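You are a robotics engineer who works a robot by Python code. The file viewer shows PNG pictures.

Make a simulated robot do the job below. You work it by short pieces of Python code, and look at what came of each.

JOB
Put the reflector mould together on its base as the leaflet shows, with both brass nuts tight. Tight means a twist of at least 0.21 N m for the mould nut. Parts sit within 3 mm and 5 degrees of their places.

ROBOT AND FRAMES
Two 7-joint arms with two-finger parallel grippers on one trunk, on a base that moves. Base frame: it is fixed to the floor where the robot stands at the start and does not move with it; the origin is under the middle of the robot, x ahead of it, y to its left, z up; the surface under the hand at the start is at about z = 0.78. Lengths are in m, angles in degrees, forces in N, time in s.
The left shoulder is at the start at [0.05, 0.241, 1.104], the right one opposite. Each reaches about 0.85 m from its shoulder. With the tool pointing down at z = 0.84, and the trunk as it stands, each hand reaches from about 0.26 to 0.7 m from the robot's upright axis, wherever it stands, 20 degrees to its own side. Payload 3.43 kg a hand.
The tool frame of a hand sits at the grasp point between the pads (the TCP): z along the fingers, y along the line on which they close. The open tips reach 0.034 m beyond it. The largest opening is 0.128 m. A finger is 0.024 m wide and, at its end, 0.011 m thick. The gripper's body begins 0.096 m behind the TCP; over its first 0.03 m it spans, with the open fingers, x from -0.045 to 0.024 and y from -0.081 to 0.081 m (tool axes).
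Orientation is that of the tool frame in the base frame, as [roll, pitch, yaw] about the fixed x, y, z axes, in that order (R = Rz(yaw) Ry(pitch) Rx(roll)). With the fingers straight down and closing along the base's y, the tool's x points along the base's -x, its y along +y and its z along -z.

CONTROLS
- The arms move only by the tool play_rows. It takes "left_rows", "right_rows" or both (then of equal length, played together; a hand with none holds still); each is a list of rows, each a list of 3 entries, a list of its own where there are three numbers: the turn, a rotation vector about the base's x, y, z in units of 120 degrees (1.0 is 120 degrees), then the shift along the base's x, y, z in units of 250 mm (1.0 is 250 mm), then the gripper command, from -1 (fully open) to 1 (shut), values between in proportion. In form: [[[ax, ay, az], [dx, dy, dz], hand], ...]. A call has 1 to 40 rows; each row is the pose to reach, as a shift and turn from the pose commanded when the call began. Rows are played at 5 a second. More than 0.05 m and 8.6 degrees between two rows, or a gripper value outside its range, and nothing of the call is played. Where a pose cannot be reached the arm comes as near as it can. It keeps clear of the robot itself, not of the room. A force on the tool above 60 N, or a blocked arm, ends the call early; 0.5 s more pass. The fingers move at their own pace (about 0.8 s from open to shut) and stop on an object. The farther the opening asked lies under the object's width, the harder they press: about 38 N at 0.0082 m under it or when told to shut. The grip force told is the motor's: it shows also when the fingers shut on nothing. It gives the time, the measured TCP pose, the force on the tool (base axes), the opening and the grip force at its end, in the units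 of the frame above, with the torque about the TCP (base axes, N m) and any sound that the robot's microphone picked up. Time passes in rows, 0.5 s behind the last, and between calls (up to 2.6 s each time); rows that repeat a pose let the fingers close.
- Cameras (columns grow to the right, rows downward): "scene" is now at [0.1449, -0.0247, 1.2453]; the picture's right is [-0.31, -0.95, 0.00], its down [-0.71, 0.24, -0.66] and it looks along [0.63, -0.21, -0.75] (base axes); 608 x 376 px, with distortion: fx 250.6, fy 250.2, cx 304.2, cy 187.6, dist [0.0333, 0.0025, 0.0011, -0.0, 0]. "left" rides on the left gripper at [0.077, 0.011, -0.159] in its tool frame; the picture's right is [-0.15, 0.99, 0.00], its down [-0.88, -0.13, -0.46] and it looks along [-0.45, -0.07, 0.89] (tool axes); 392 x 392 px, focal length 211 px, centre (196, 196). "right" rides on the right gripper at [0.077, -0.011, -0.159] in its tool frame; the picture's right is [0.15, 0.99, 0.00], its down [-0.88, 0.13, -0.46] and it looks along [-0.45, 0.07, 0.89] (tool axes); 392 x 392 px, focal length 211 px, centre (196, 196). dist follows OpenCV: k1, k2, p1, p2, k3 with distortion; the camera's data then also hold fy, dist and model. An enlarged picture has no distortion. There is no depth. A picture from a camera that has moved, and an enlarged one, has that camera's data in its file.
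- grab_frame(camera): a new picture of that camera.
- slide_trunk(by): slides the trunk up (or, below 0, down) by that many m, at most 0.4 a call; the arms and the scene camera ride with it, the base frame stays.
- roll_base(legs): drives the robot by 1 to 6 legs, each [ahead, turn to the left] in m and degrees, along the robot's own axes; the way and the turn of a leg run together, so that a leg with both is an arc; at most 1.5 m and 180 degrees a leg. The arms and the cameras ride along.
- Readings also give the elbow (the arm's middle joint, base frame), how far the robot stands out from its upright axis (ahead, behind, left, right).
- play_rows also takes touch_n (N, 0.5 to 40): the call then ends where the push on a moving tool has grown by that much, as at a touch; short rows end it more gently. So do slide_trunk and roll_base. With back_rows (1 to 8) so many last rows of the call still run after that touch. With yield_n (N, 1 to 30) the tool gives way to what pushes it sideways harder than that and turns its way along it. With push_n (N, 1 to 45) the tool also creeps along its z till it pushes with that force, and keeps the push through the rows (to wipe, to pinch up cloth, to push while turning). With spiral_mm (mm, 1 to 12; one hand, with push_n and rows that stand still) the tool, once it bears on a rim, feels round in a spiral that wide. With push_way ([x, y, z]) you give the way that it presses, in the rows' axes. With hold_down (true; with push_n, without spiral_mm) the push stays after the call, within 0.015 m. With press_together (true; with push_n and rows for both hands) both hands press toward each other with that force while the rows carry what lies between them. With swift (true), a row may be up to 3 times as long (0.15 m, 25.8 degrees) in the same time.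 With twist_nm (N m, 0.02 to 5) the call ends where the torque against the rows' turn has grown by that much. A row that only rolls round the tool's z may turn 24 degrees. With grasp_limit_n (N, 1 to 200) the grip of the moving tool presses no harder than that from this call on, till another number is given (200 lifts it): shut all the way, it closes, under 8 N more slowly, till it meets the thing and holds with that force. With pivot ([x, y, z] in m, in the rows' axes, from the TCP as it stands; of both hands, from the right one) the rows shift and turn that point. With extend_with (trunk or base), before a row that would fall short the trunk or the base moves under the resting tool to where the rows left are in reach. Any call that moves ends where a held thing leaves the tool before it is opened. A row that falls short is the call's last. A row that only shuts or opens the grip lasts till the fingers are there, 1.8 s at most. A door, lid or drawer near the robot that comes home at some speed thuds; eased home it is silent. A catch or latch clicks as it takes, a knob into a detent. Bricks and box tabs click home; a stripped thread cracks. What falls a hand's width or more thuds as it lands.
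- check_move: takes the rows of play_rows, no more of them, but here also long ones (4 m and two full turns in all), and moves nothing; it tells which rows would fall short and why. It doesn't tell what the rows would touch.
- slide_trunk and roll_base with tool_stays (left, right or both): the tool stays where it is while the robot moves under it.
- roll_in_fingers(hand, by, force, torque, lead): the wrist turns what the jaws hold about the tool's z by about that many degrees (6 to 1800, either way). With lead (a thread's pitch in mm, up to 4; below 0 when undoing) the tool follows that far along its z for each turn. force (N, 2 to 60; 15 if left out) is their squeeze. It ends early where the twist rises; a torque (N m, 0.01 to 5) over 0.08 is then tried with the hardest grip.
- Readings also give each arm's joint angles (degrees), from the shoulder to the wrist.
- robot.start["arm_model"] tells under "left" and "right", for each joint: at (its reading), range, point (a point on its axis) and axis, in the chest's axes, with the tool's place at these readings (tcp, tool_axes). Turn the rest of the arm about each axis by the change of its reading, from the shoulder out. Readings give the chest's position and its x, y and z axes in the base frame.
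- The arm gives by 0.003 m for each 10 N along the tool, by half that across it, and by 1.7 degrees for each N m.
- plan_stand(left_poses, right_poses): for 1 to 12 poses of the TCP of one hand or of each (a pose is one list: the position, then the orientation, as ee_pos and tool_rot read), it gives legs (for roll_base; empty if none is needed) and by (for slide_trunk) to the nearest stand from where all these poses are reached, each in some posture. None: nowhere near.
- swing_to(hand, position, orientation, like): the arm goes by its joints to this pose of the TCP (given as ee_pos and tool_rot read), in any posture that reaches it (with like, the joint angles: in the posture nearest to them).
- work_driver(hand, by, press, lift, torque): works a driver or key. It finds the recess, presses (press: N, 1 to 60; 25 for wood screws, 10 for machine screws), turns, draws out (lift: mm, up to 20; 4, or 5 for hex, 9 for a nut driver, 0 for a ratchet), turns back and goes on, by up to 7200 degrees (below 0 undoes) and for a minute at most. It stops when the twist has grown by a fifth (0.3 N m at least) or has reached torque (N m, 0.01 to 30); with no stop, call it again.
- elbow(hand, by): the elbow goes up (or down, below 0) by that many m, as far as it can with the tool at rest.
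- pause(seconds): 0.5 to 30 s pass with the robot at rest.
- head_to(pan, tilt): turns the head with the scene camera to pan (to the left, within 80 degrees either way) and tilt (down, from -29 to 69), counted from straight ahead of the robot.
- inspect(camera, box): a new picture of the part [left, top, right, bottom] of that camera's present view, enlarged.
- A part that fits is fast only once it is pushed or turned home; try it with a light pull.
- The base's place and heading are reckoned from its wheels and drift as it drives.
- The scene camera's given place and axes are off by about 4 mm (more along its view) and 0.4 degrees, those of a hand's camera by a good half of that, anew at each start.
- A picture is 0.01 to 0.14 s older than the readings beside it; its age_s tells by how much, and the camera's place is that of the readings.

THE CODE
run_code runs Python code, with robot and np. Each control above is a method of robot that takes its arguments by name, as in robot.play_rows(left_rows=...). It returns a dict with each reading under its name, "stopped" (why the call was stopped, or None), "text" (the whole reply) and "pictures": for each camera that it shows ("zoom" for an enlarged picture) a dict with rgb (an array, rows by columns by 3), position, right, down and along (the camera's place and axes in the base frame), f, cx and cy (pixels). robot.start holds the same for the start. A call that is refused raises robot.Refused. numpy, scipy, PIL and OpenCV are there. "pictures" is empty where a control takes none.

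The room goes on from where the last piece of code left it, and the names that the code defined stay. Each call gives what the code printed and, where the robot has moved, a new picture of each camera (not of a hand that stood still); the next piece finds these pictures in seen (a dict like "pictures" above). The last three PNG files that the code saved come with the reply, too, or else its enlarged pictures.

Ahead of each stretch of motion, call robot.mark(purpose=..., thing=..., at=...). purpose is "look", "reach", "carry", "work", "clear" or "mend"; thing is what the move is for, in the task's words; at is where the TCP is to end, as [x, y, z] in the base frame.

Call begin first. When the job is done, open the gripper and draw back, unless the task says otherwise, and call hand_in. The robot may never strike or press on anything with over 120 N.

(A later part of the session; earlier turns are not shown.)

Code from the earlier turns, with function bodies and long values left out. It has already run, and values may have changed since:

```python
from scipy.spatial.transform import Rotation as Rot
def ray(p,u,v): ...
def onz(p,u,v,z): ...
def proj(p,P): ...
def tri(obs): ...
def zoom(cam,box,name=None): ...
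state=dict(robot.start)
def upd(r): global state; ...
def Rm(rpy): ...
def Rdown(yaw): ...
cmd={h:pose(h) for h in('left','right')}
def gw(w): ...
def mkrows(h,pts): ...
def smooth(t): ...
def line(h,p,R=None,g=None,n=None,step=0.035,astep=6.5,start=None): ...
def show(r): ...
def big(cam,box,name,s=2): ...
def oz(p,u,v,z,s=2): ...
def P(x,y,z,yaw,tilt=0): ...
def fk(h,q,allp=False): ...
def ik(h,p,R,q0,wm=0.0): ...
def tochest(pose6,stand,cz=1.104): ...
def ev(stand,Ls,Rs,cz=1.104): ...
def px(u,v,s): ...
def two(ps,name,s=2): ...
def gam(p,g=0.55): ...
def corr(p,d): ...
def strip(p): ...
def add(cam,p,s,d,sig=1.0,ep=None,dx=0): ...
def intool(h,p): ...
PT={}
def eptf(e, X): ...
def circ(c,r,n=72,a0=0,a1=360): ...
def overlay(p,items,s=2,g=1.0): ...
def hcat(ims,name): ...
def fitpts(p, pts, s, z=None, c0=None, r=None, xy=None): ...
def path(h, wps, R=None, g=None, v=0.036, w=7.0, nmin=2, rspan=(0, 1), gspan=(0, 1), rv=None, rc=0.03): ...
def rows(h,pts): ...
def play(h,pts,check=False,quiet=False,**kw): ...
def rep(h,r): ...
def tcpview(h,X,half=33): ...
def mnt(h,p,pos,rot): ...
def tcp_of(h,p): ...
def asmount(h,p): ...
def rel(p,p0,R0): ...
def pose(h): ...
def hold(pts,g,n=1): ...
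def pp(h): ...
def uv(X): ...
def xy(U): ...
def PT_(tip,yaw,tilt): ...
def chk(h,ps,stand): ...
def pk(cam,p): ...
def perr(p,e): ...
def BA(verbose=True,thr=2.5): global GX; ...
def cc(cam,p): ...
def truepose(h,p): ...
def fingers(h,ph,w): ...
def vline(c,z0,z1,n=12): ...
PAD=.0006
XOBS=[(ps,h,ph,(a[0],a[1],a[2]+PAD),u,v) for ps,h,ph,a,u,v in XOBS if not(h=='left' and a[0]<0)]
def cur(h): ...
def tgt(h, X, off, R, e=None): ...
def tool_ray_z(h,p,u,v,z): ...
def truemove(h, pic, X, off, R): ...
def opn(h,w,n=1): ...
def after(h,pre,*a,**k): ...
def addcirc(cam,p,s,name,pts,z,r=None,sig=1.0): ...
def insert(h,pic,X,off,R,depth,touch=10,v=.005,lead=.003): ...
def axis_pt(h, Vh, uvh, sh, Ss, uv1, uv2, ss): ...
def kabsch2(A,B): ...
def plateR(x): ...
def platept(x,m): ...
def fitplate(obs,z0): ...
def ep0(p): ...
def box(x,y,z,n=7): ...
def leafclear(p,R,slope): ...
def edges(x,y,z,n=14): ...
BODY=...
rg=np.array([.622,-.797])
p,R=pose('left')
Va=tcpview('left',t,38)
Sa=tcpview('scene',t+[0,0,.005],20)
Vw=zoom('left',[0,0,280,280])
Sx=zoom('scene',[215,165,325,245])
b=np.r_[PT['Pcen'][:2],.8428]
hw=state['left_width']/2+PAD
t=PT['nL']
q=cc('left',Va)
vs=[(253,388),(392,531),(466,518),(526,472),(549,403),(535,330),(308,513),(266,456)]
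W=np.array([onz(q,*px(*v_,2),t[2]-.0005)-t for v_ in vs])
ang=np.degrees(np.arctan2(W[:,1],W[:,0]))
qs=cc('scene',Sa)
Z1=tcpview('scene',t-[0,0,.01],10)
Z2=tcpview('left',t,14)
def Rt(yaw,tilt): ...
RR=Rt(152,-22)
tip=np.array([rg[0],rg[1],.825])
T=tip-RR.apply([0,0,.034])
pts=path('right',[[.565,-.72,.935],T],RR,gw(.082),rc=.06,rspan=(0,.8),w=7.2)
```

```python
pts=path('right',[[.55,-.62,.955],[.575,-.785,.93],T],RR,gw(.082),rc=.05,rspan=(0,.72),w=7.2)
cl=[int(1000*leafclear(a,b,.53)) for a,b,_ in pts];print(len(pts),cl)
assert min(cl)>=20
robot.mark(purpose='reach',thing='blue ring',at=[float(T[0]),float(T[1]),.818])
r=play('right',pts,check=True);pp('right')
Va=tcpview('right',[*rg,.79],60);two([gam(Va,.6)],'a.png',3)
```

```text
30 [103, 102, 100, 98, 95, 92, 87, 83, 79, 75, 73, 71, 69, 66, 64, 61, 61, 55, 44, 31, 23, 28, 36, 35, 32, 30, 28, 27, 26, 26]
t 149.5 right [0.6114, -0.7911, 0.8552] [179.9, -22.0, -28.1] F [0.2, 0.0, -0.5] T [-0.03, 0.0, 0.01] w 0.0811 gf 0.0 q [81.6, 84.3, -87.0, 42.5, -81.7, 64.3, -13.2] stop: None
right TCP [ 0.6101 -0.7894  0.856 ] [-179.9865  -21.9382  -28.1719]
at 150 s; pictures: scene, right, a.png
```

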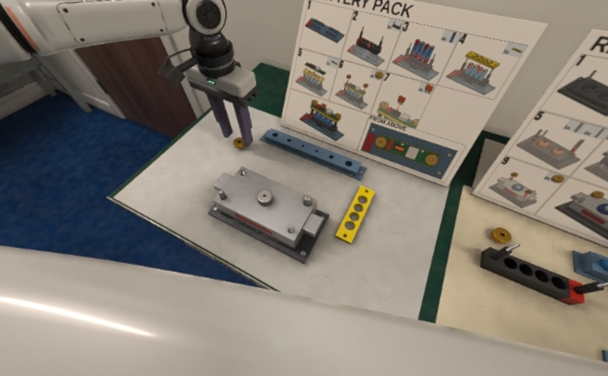

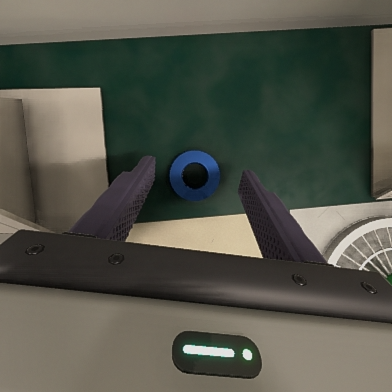

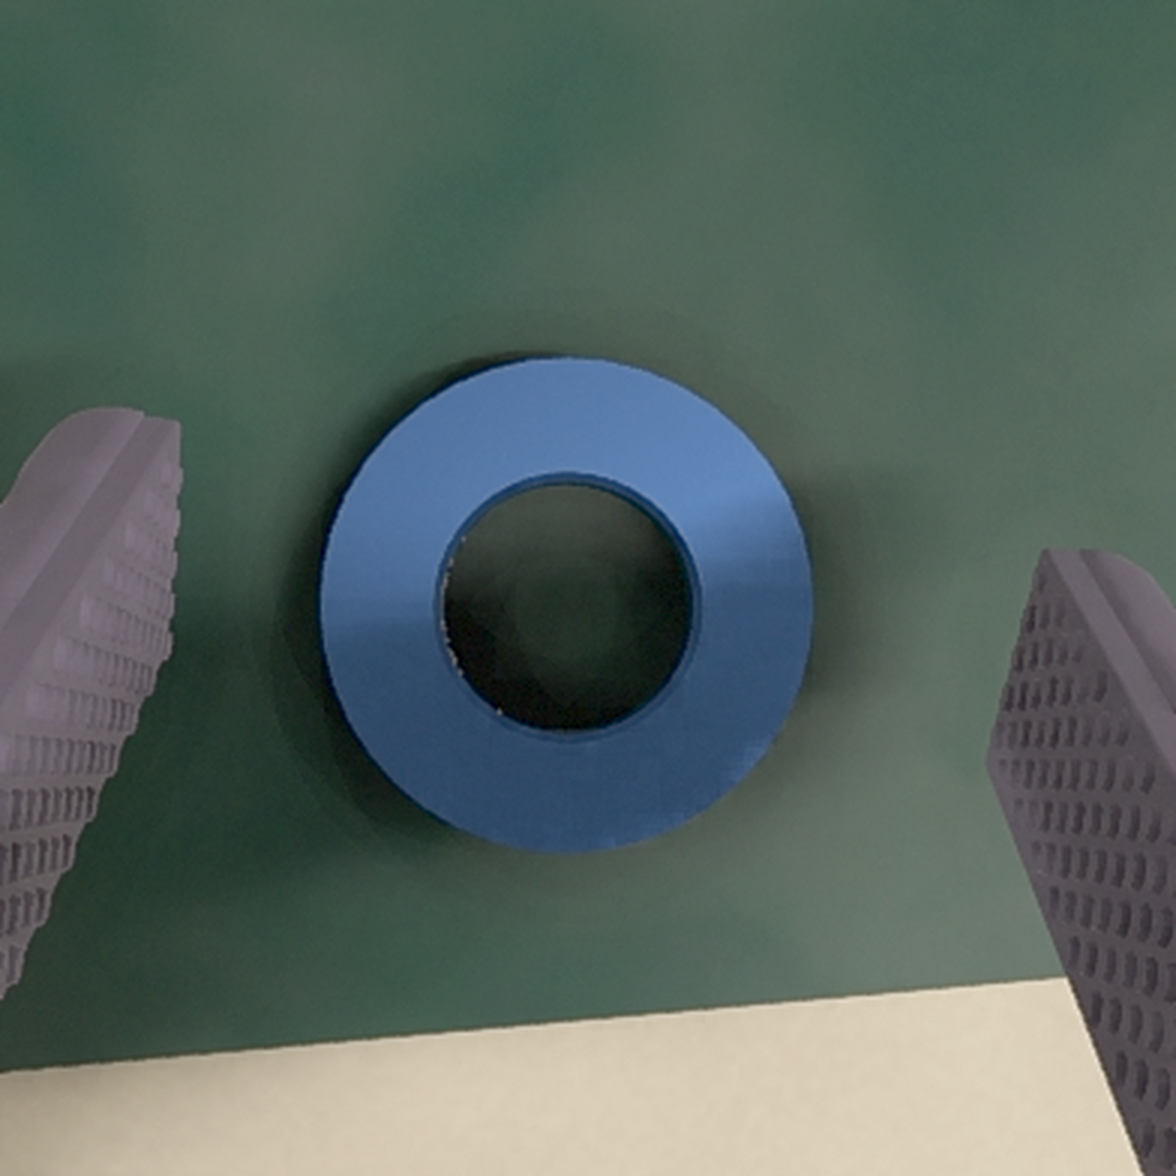

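```python
q=cc('right',Va)
outer=[(321,605),(813,605),(567,357),(567,853),(393,430),(741,430),(393,780),(741,780)]
cR,rR,e=fitpts(q,outer,3,z=.790,c0=[*rg,.79]);print(cR,rR,e)
print('inner',fitpts(q,[(434,607),(702,607),(568,472),(568,742)],3,z=.790,c0=[*rg,.79]),fitpts(q,[(445,607),(693,607),(568,484),(568,731)],3,z=.789,c0=[*rg,.79]))
p,Rc=pose('right');print('two readings',p,state['right_ee_pos'])
away=RR.apply([1,0,0])*[1,1,0];away/=np.linalg.norm(away)
corner=np.r_[cR[:2],.7795+.0015]-away*.0045
T=corner-RR.apply([-.0116,0,.034]);print(T,'clear',leafclear(T,RR,.53))
pts=path('right',[T+[0,0,.012],T],RR,gw(.072),v=.012,rc=.008)
r=play('right',pts,touch_n=4,check=True);pp('right')
Vb=tcpview('right',cR,55);two([gam(Vb,.6)],'a.png',3)
```

```text
[ 0.6211 -0.7938  0.79  ] 0.027940255650634693 4.817354046015784e-05
inner (array([ 0.6211, -0.7938,  0.79  ]), np.float64(0.015222516112627465), np.float64(1.4498991448850043e-05)) (array([ 0.621 , -0.7939,  0.789 ]), np.float64(0.014066867588204884), np.float64(6.79817281063512e-05))
two readings [ 0.6101 -0.7894  0.856 ] [0.6114, -0.7911, 0.8552]
[ 0.6154 -0.7908  0.8169] clear 0.017275205988549296
t 151.8 right [0.6145, -0.7924, 0.8162] [-179.9, -21.9, -28.2] F [-0.2, 0.8, 0.3] T [0.01, -0.02, 0.01] w 0.0762 gf 0.1 q [74.8, 81.0, -88.4, 37.7, -74.6, 58.9, -16.3] stop: None
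right TCP [ 0.6142 -0.7906  0.8166] [-179.9147  -21.8404  -28.2438]
at 152 s; pictures: scene, right, a.png
```

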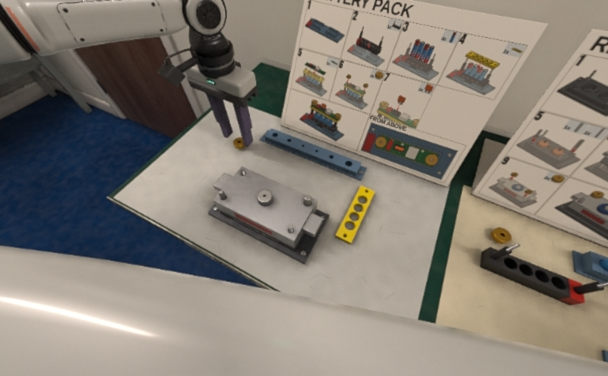

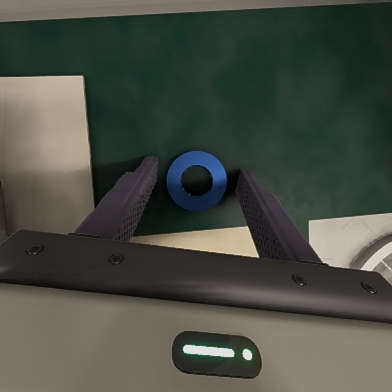

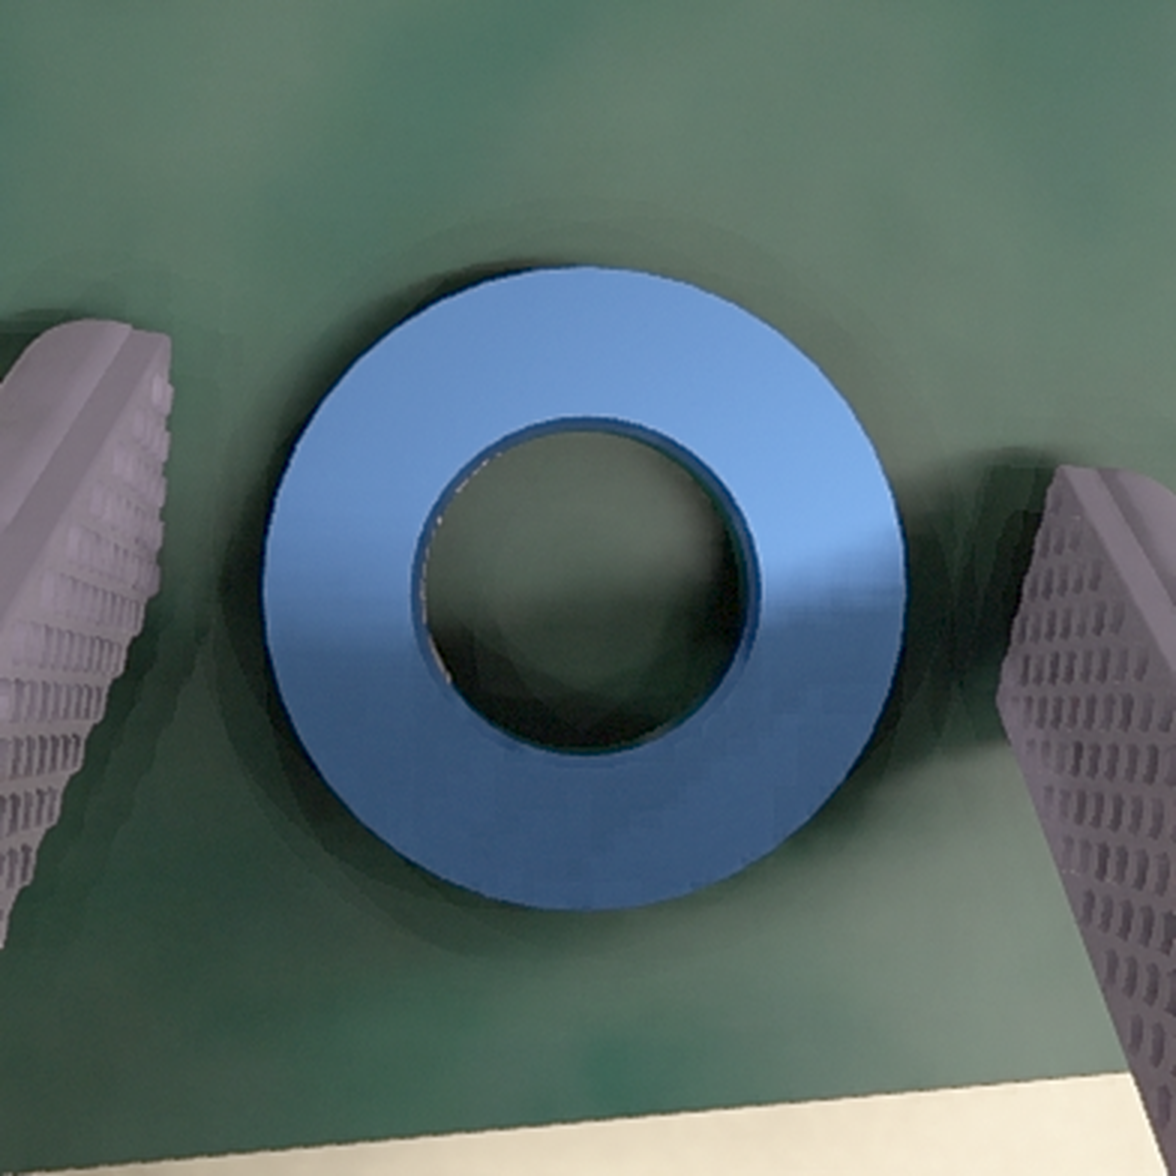

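```python
q=cc('right',Vb);outer=[(263,590),(906,590),(584,267),(584,910),(357,361),(811,361),(357,817),(811,817)]
c_,rr,e=fitpts(q,outer,3,r=.028,c0=cR);p,Rc=pose('right');corner=p+Rc.apply([-.0116,0,.034]);print(c_,e,'corner',corner,'ring top above corner',c_[2]-corner[2],'in tool',Rc.inv().apply(c_-p))
assert c_[2]-corner[2]>.007
r=play('right',[(p,Rc,1.0)]);pg,Rg=pp('right')
Vg=tcpview('right',cR,55);two([gam(Vg,.6)],'a.png',3)
```

```text
[ 0.6205 -0.7933  0.7892] 8.20739453084203e-05 corner [ 0.6159 -0.7915  0.7807] ring top above corner 0.008536413187899439 in tool [-0.0039 -0.0006  0.0279]
t 152.7 right [0.6146, -0.7923, 0.8163] [-179.9, -21.9, -28.2] F [-0.3, 0.5, -0.2] T [-0.03, 0.01, 0.01] w 0.0549 gf 38.1 q [74.9, 81.0, -88.3, 37.7, -74.7, 58.9, -16.3] stop: None
right TCP [ 0.6143 -0.7906  0.8168] [-179.9316  -21.8305  -28.238 ]
at 153 s; pictures: scene, right, a.png
```

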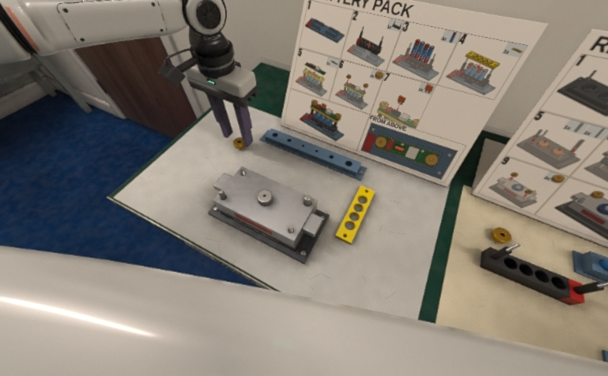

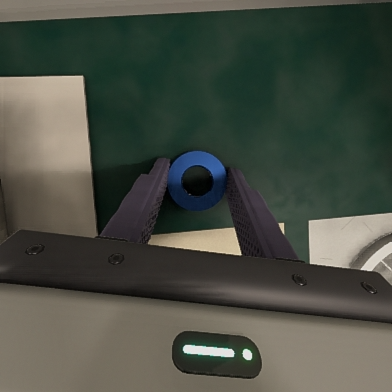

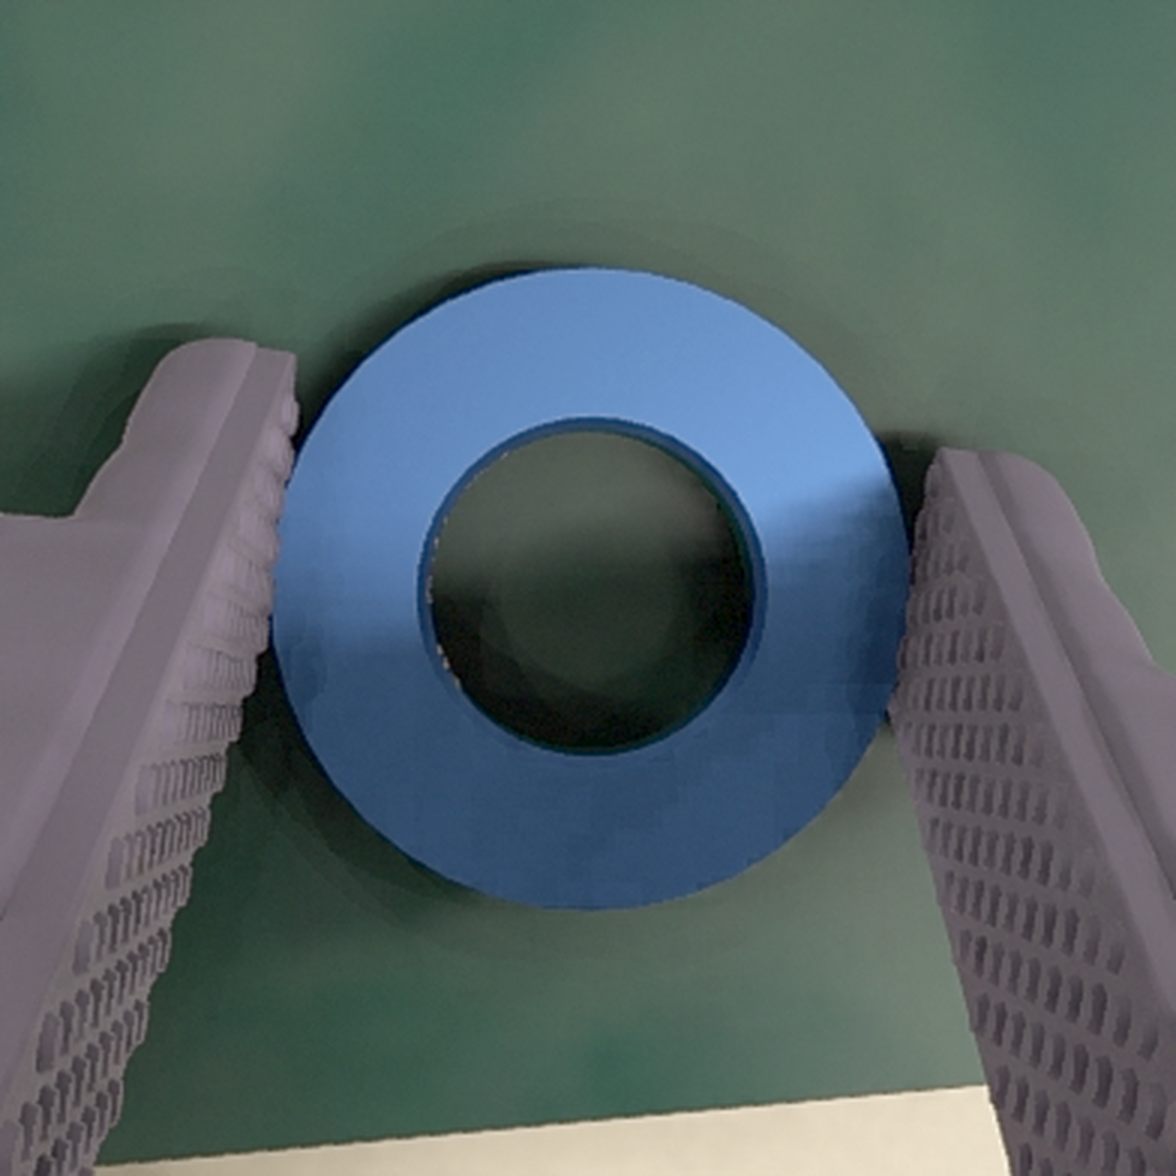

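```python
r=robot.grab_frame(camera='scene')
from PIL import Image
Image.fromarray(r['pictures']['scene']['rgb']).resize((1216,752),Image.LANCZOS).save('s.png')
```

```text
at 153 s; pictures: s.png
```

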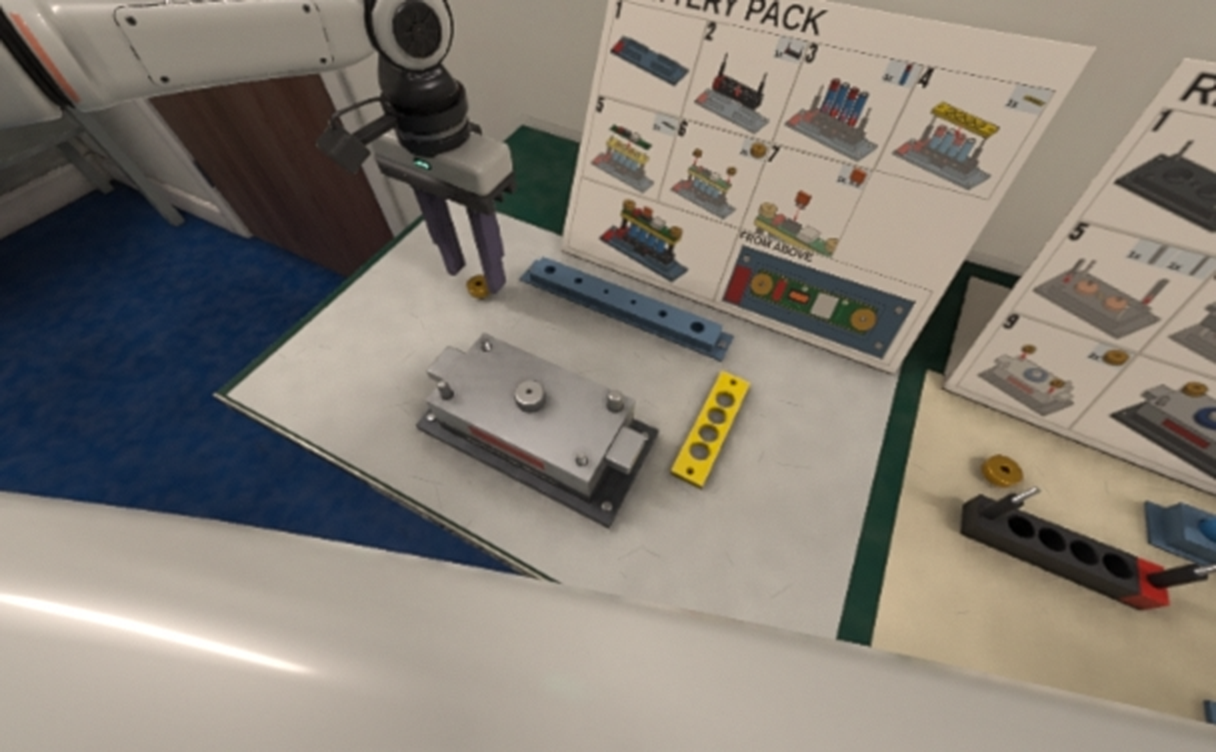

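```python
offR=np.array([-0.0039,0,0.0279])
RP=Rt(-130,-22)
Xh=np.array([*PT['Pcen'][:2],0.8573+0.006+0.010])
ph=Xh-RP.apply(offR);print('hover TCP',ph)
p0,R0=pp('right')
wps=[p0+[-0.008,0.001,0.04],[0.575,-0.780,0.925],[0.55,-0.62,0.955],[0.525,-0.25,0.955],[ph[0]-.005,ph[1]-.07,0.95],ph+[0,0,.03],ph]
pts=path('right',wps,RP,v=0.04,rspan=(.17,.9),rc=.05)
print(len(pts))
for p,R,g in pts: print(np.round(p,3),np.round(R.as_euler('xyz',degrees=True)),round(leafclear(p,R,.53),3), np.round(p+R.apply(offR),3))
print(robot.check_move(right_rows=rows('right',pts))['text'])
two([robot.grab_frame(camera='right')['pictures']['right']],'r.png',2)
```

```text
hover TCP [0.5473 0.1289 0.9006]
right TCP [ 0.6143 -0.7906  0.8168] [-179.9316  -21.8305  -28.238 ]
33
[ 0.614 -0.79   0.82 ] [-180.  -22.  -28.] 0.018 [ 0.62  -0.794  0.792]
[ 0.612 -0.79   0.829] [-180.  -22.  -28.] 0.021 [ 0.618 -0.793  0.801]
[ 0.609 -0.79   0.843] [-180.  -22.  -28.] 0.026 [ 0.615 -0.793  0.816]
[ 0.603 -0.788  0.863] [-180.  -22.  -28.] 0.028 [ 0.609 -0.792  0.836]
[ 0.592 -0.785  0.888] [-180.  -22.  -28.] 0.03 [ 0.598 -0.788  0.861]
[ 0.579 -0.774  0.916] [-180.  -22.  -28.] 0.033 [ 0.585 -0.777  0.889]
[ 0.569 -0.741  0.932] [-180.  -22.  -28.] 0.021 [ 0.575 -0.744  0.905]
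[ 0.563 -0.703  0.94 ] [-180.  -22.  -27.] 0.038 [ 0.569 -0.706  0.912]
[ 0.557 -0.664  0.947] [-180.  -22.  -23.] 0.059 [ 0.563 -0.667  0.919]
[ 0.552 -0.625  0.952] [-180.  -22.  -19.] 0.079 [ 0.558 -0.627  0.925]
[ 0.548 -0.585  0.955] [-180.  -22.  -15.] 0.095 [ 0.554 -0.587  0.927]
[ 0.545 -0.546  0.955] [-180.  -22.  -11.] 0.104 [ 0.552 -0.547  0.928]
[ 0.542 -0.506  0.955] [-180.  -22.   -7.] 0.113 [ 0.549 -0.507  0.928]
[ 0.54  -0.466  0.955] [-180.  -22.   -3.] 0.122 [ 0.546 -0.467  0.928]
[ 0.537 -0.427  0.955] [-180.  -22.    1.] 0.131 [ 0.544 -0.427  0.928]
[ 0.534 -0.387  0.955] [-180.  -22.    5.] 0.141 [ 0.541 -0.386  0.928]
[ 0.532 -0.347  0.955] [-180.  -22.    9.] 0.151 [ 0.538 -0.346  0.928]
[ 0.529 -0.308  0.955] [-180.  -22.   13.] 0.16 [ 0.536 -0.306  0.928]
[ 0.527 -0.268  0.955] [-180.  -22.   17.] 0.17 [ 0.533 -0.266  0.928]
[ 0.527 -0.228  0.955] [-180.  -22.   21.] 0.178 [ 0.533 -0.226  0.927]
[ 0.528 -0.188  0.954] [-180.  -22.   25.] 0.184 [ 0.535 -0.185  0.927]
[ 0.531 -0.149  0.953] [-180.  -22.   29.] 0.191 [ 0.537 -0.145  0.926]
[ 0.533 -0.109  0.953] [-180.  -22.   34.] 0.197 [ 0.539 -0.105  0.925]
[ 0.535 -0.069  0.952] [-180.  -22.   38.] 0.204 [ 0.541 -0.065  0.925]
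[ 0.537 -0.03   0.951] [-180.  -22.   42.] 0.211 [ 0.542 -0.025  0.924]
[0.54  0.01  0.951] [-180.  -22.   46.] 0.218 [0.544 0.015 0.923]
[0.542 0.049 0.949] [-180.  -22.   50.] 0.225 [0.546 0.054 0.922]
[0.544 0.081 0.943] [180. -22.  50.] 0.229 [0.548 0.087 0.916]
[0.546 0.108 0.937] [180. -22.  50.] 0.23 [0.55  0.113 0.909]
[0.547 0.126 0.927] [180. -22.  50.] 0.229 [0.551 0.131 0.9  ]
[0.547 0.129 0.913] [180. -22.  50.] 0.223 [0.552 0.134 0.885]
[0.547 0.129 0.904] [180. -22.  50.] 0.219 [0.552 0.134 0.876]
[0.547 0.129 0.901] [180. -22.  50.] 0.218 [0.552 0.134 0.873]
right hand would fall short: row 18, 19, 20, 21, 22, 23, 24, 25, 26 (row 18: joint 4 at its end (1 is at the shoulder); short by 0.011 m and 1.0 degrees; another posture of the arm reaches the last pose; with extend_with the robot looks for a place from which the rows are in reach)
at 153 s; pictures: scene, r.png
```

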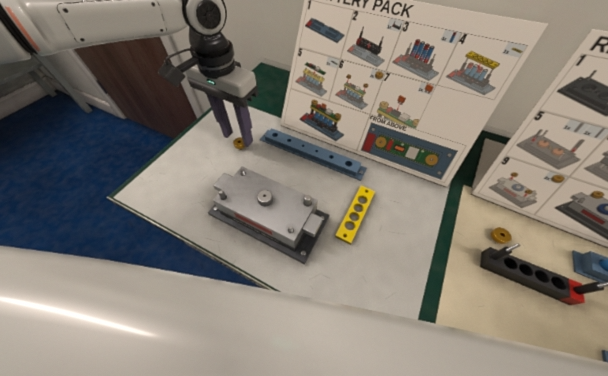

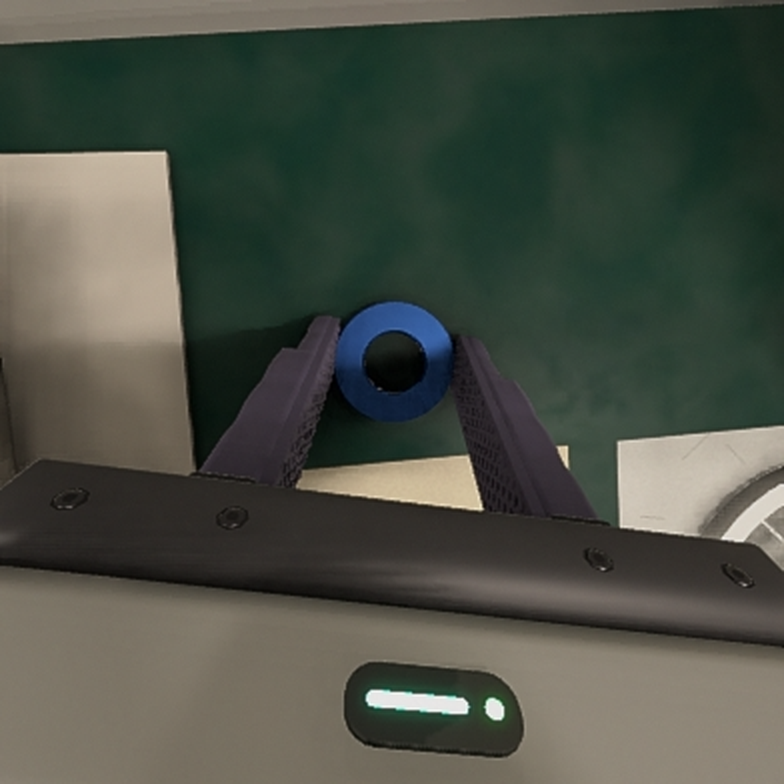

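```python
for xm in (0.575,0.59,0.605):
    wps=[p0+[-0.008,0.001,0.04],[0.570,-0.782,0.93],[0.55,-0.62,0.955],[xm,-0.36,0.955],[xm+.005,-0.14,0.955],[ph[0]+.012,ph[1]-.06,0.945],ph+[0,0,.025],ph]
    pts=path('right',wps,RP,v=0.04,rspan=(.17,.9),rc=.05)
    print(xm,len(pts),[round(leafclear(p,R,.53),3) for p,R,g in pts])
    print(robot.check_move(right_rows=rows('right',pts))['text'])
```

```text
0.575 33 [np.float64(0.018), np.float64(0.021), np.float64(0.026), np.float64(0.028), np.float64(0.032), np.float64(0.037), np.float64(0.027), np.float64(0.04), np.float64(0.059), np.float64(0.077), np.float64(0.089), np.float64(0.093), np.float64(0.096), np.float64(0.1), np.float64(0.104), np.float64(0.108), np.float64(0.113), np.float64(0.12), np.float64(0.127), np.float64(0.134), np.float64(0.141), np.float64(0.15), np.float64(0.16), np.float64(0.171), np.float64(0.182), np.float64(0.194), np.float64(0.206), np.float64(0.215), np.float64(0.222), np.float64(0.227), np.float64(0.223), np.float64(0.219), np.float64(0.218)]
every row is in reach
0.59 34 [np.float64(0.018), np.float64(0.021), np.float64(0.026), np.float64(0.028), np.float64(0.031), np.float64(0.037), np.float64(0.028), np.float64(0.036), np.float64(0.054), np.float64(0.072), np.float64(0.085), np.float64(0.089), np.float64(0.09), np.float64(0.092), np.float64(0.094), np.float64(0.096), np.float64(0.099), np.float64(0.103), np.float64(0.11), np.float64(0.117), np.float64(0.124), np.float64(0.132), np.float64(0.141), np.float64(0.153), np.float64(0.166), np.float64(0.18), np.float64(0.194), np.float64(0.207), np.float64(0.216), np.float64(0.223), np.float64(0.227), np.float64(0.223), np.float64(0.219), np.float64(0.218)]
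every row is in reach
0.605 34 [np.float64(0.018), np.float64(0.021), np.float64(0.026), np.float64(0.028), np.float64(0.031), np.float64(0.037), np.float64(0.028), np.float64(0.036), np.float64(0.055), np.float64(0.072), np.float64(0.085), np.float64(0.086), np.float64(0.086), np.float64(0.085), np.float64(0.085), np.float64(0.085), np.float64(0.087), np.float64(0.091), np.float64(0.097), np.float64(0.104), np.float64(0.112), np.float64(0.119), np.float64(0.13), np.float64(0.143), np.float64(0.159), np.float64(0.174), np.float64(0.19), np.float64(0.206), np.float64(0.216), np.float64(0.223), np.float64(0.227), np.float64(0.223), np.float64(0.219), np.float64(0.218)]
every row is in reach
at 153 s; pictures: scene
```

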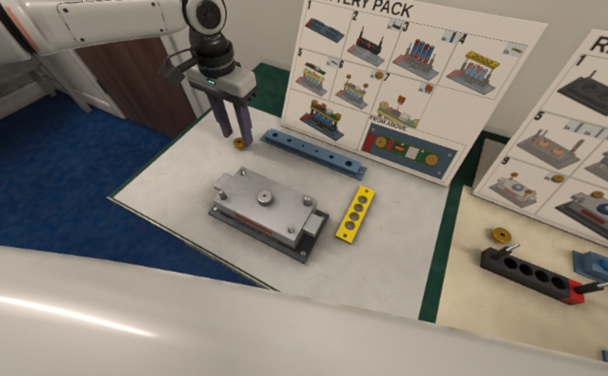

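```python
xm=.578
wps=[p0+[-0.008,0.001,0.04],[0.570,-0.782,0.93],[0.55,-0.62,0.955],[xm,-0.36,0.955],[xm+.005,-0.14,0.955],[ph[0]+.012,ph[1]-.06,0.945],ph+[0,0,.025],ph]
pts=path('right',wps,RP,v=0.04,rspan=(.17,.9),rc=.05)
robot.mark(purpose='carry',thing='blue ring',at=[float(a) for a in ph])
r=play('right',pts,check=True)
p1,R1=pp('right')
Vr=tcpview('right',p1+R1.apply(offR),45)
Sr=tcpview('scene',PT['Pcen']+[0,0,.02],55)
two([Vr],'a.png',3);two([Sr],'b.png',2)
```

```text
t 159.6 right [0.5478, 0.1285, 0.9006] [179.9, -22.2, 50.1] F [-1.3, -0.4, -0.2] T [-0.03, 0.03, 0.0] w 0.0549 gf 37.8 q [94.0, 4.6, -89.4, 111.0, -105.2, 78.1, 60.4] stop: None
right TCP [0.5479 0.1293 0.9004] [179.9609 -22.2188  49.9155]
at 160 s; pictures: scene, right, a.png, b.png
```

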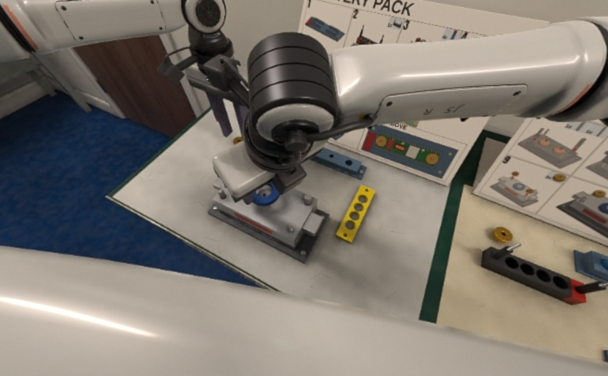

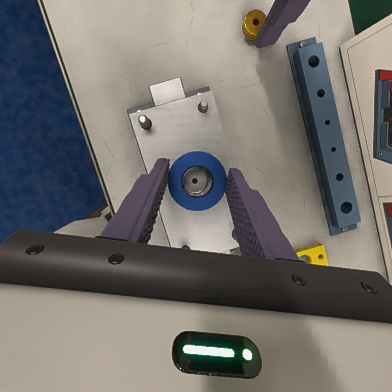

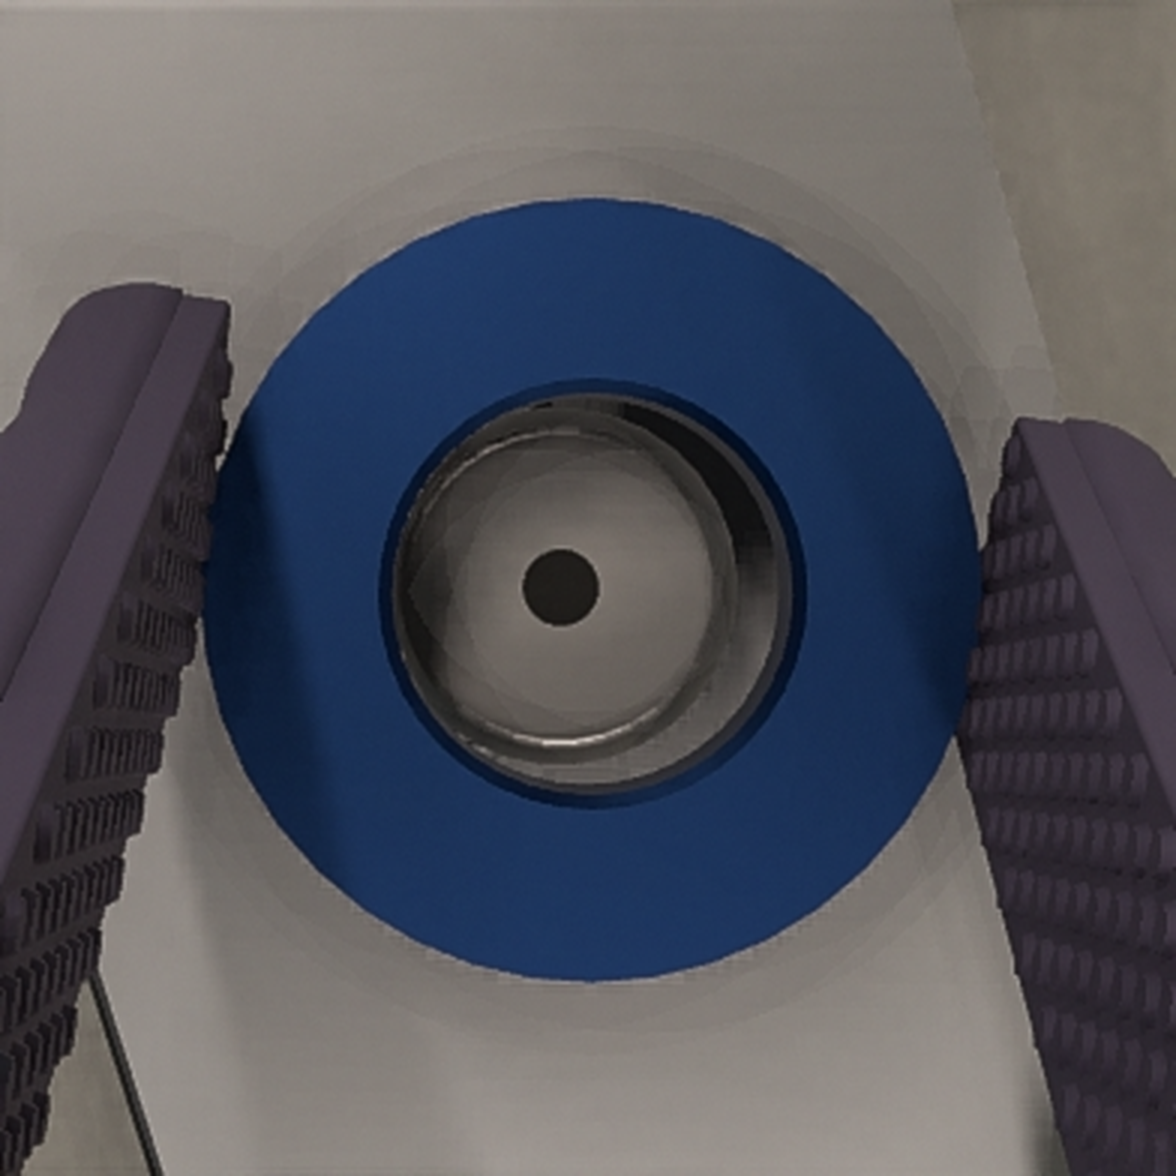

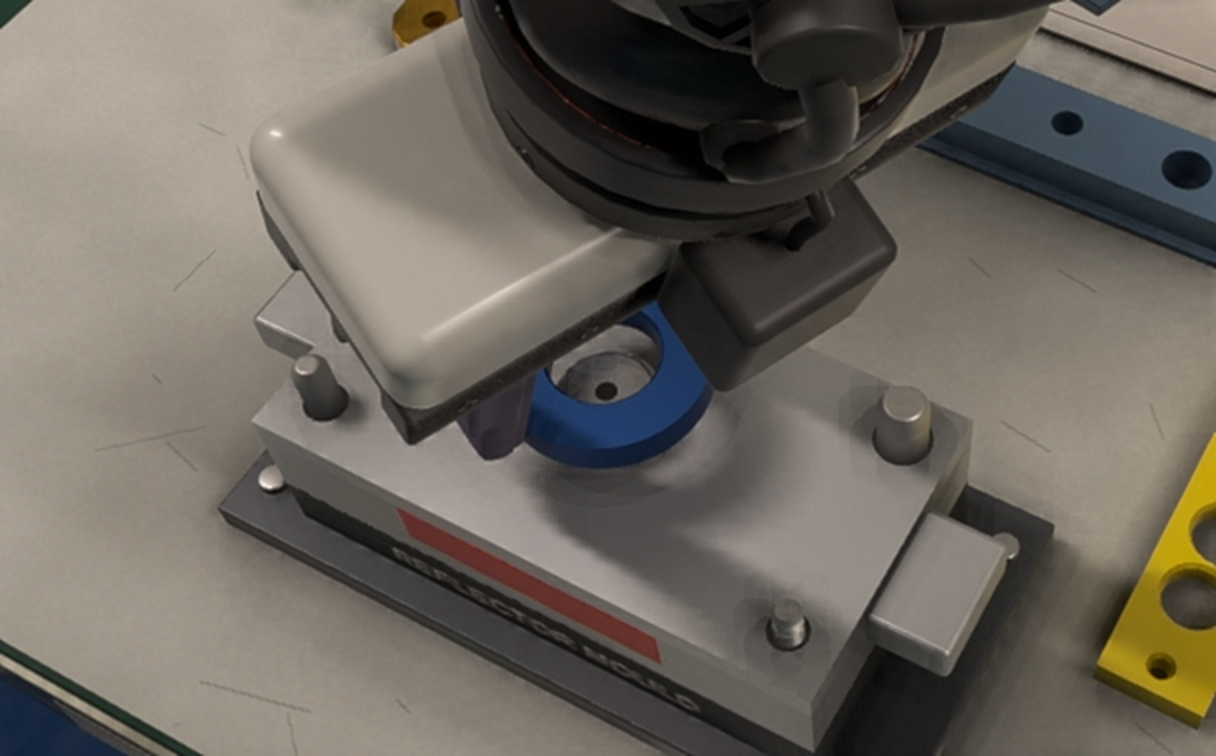

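```python
q=cc('right',Vr);pt,Rt_=truepose('right',Vr)
ringpts=[(592,198),(203,590),(592,982),(981,590)]
ztop=(pt+Rt_.apply(offR))[2];print('ring top z',ztop)
c,rr,e=fitpts(q,ringpts,3,z=ztop,c0=pt+Rt_.apply(offR));print('ring outer',c,rr,e)
c2,rr2,e=fitpts(q,[(593,377),(379,593),(593,809),(807,593)],3,z=ztop,c0=c);print('ring chamfer',c2,rr2,e)
print('expected',pt+Rt_.apply(offR))
b=onz(q,*px(561,588,3),0.8573);print('bush',b,'shift',b-c2)
qs=cc('scene',Sr);print('scene bush',onz(qs,*px(605,391,2),.8573))
print(q['position'])
overlay(q,[circ(b,.0138),circ(b-[0,0,.0145],.0138),circ(c2,.0141),circ(c2-[0,0,.01],.0141)],3,.7).save('a.png')
```

```text
ring top z 0.8731301916973124
ring outer [0.5525 0.1345 0.8731] 0.027825407751498898 5.3393340506850684e-05
ring chamfer [0.5524 0.1346 0.8731] 0.015320926036205877 4.2048132119552536e-05
expected [0.5524 0.1346 0.8731]
bush [0.5511 0.1356 0.8573] shift [-0.0013  0.001  -0.0158]
scene bush [0.5517 0.1343 0.8573]
[0.5449 0.1443 1.0695]
at 160 s; pictures: a.png
```

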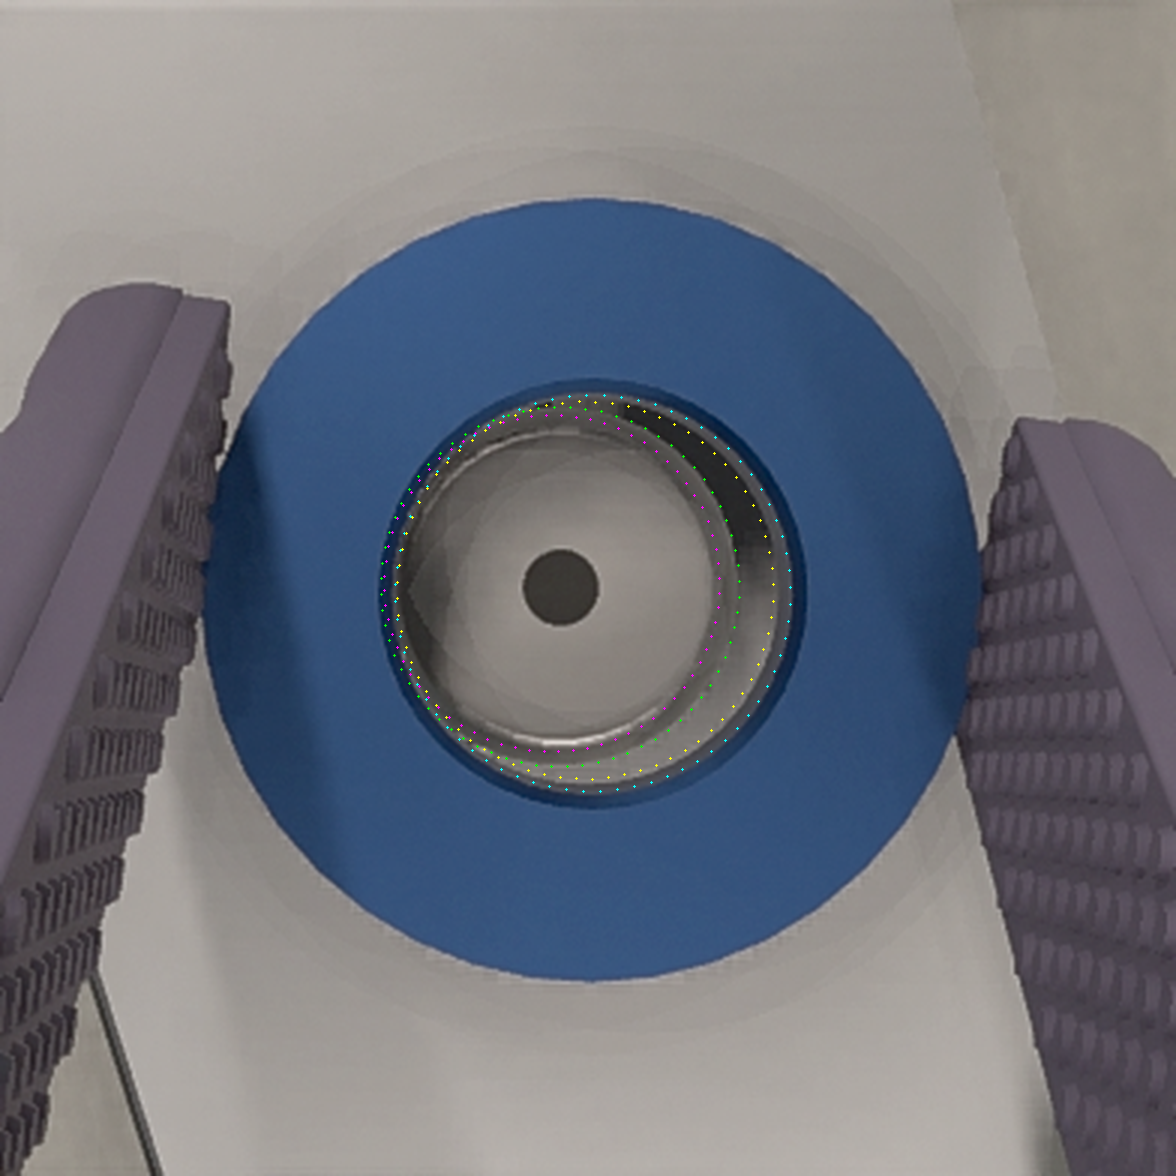

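```python
X=np.array([b[0],b[1],0.8573+.010])
robot.mark(purpose='carry',thing='blue ring',at=[float(a) for a in X-[0,0,.0145]-RP.apply(offR)])
r=insert('right',Vr,X,offR,RP,depth=.0185,touch=10,v=.005,lead=.002)
p1,R1=pp('right');print('ring top',p1+R1.apply(offR))
Vr2=tcpview('right',p1+R1.apply(offR),45)
Sr2=tcpview('scene',PT['Pcen']+[0,0,.01],35)
two([Vr2],'a.png',2);two([Sr2],'b.png',2)
```

```text
shift to entry [-0.0012  0.0011 -0.0058]
t 161.2 right [0.5466, 0.1301, 0.8786] [180.0, -22.3, 50.5] F [-1.0, -0.7, 5.4] T [-0.04, 0.03, 0.04] w 0.0549 gf 38.3 q [91.8, 4.4, -91.7, 111.1, -108.2, 76.4, 60.7] stop: None
right TCP [0.5468 0.1306 0.8802] [179.9352 -22.3553  50.4343]
depth about 0.014417143767258334 side [0.0001 0.0003]
right TCP [0.5468 0.1306 0.8802] [179.9352 -22.3553  50.4343]
ring top [0.5513 0.136  0.8529]
at 161 s; pictures: scene, right, a.png, b.png
```

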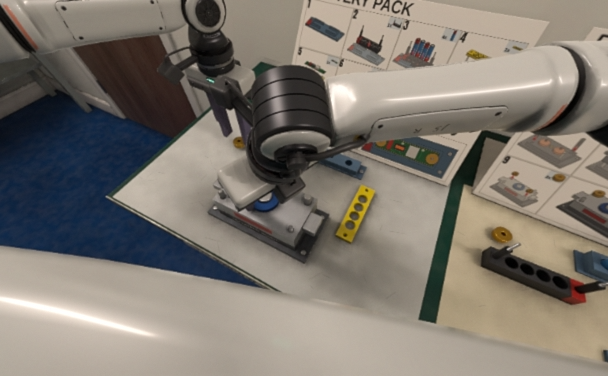

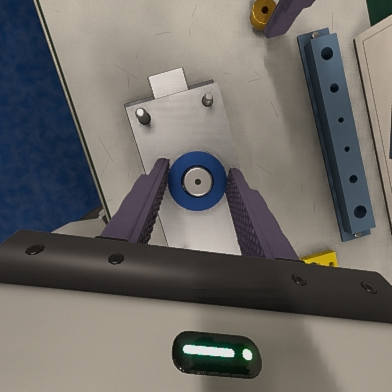

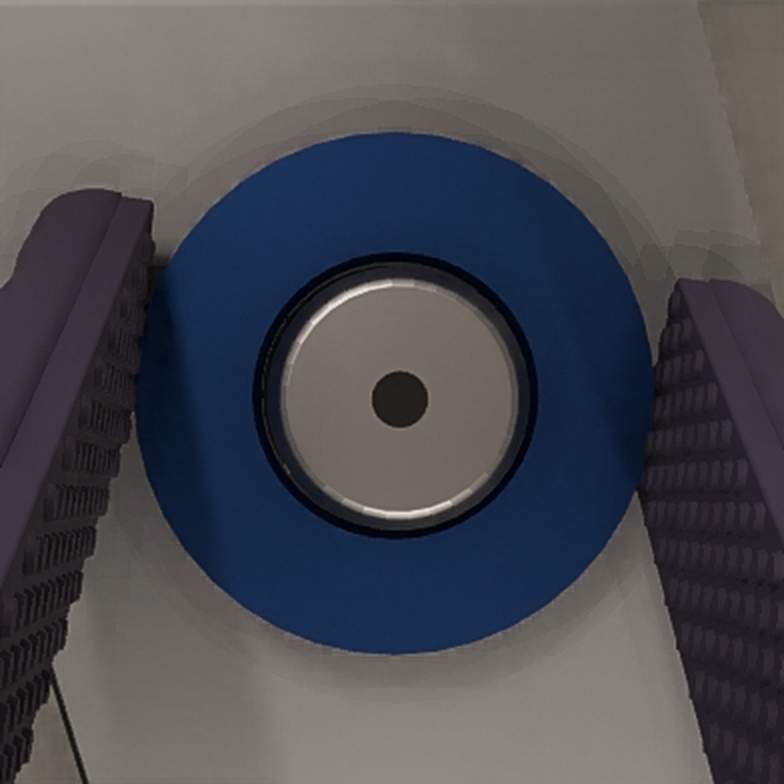

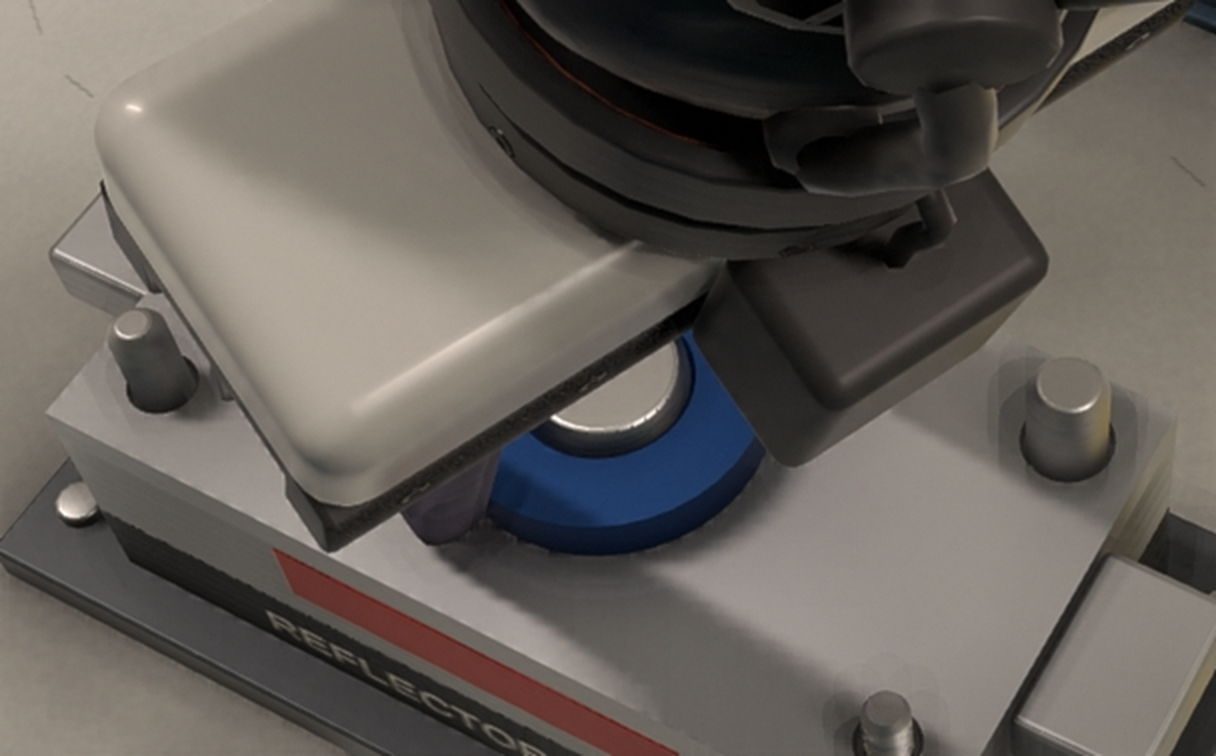

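```python
qs=cc('scene',Sr2);c0=np.array([*PT['Pcen'][:2],0.8428])
overlay(qs,[circ(c0,.028),circ(c0+[0,0,.01],.028),circ(c0+[0,0,.0145],.0125)],2,.7).save('a.png')
Z=zoom('scene',[478,150,608,230]);two([Z],'b.png',2)
Va=tcpview('left',PT['nL'],38);two([Va],'c.png',2)
```

```text
at 161 s; pictures: a.png, b.png, c.png
```

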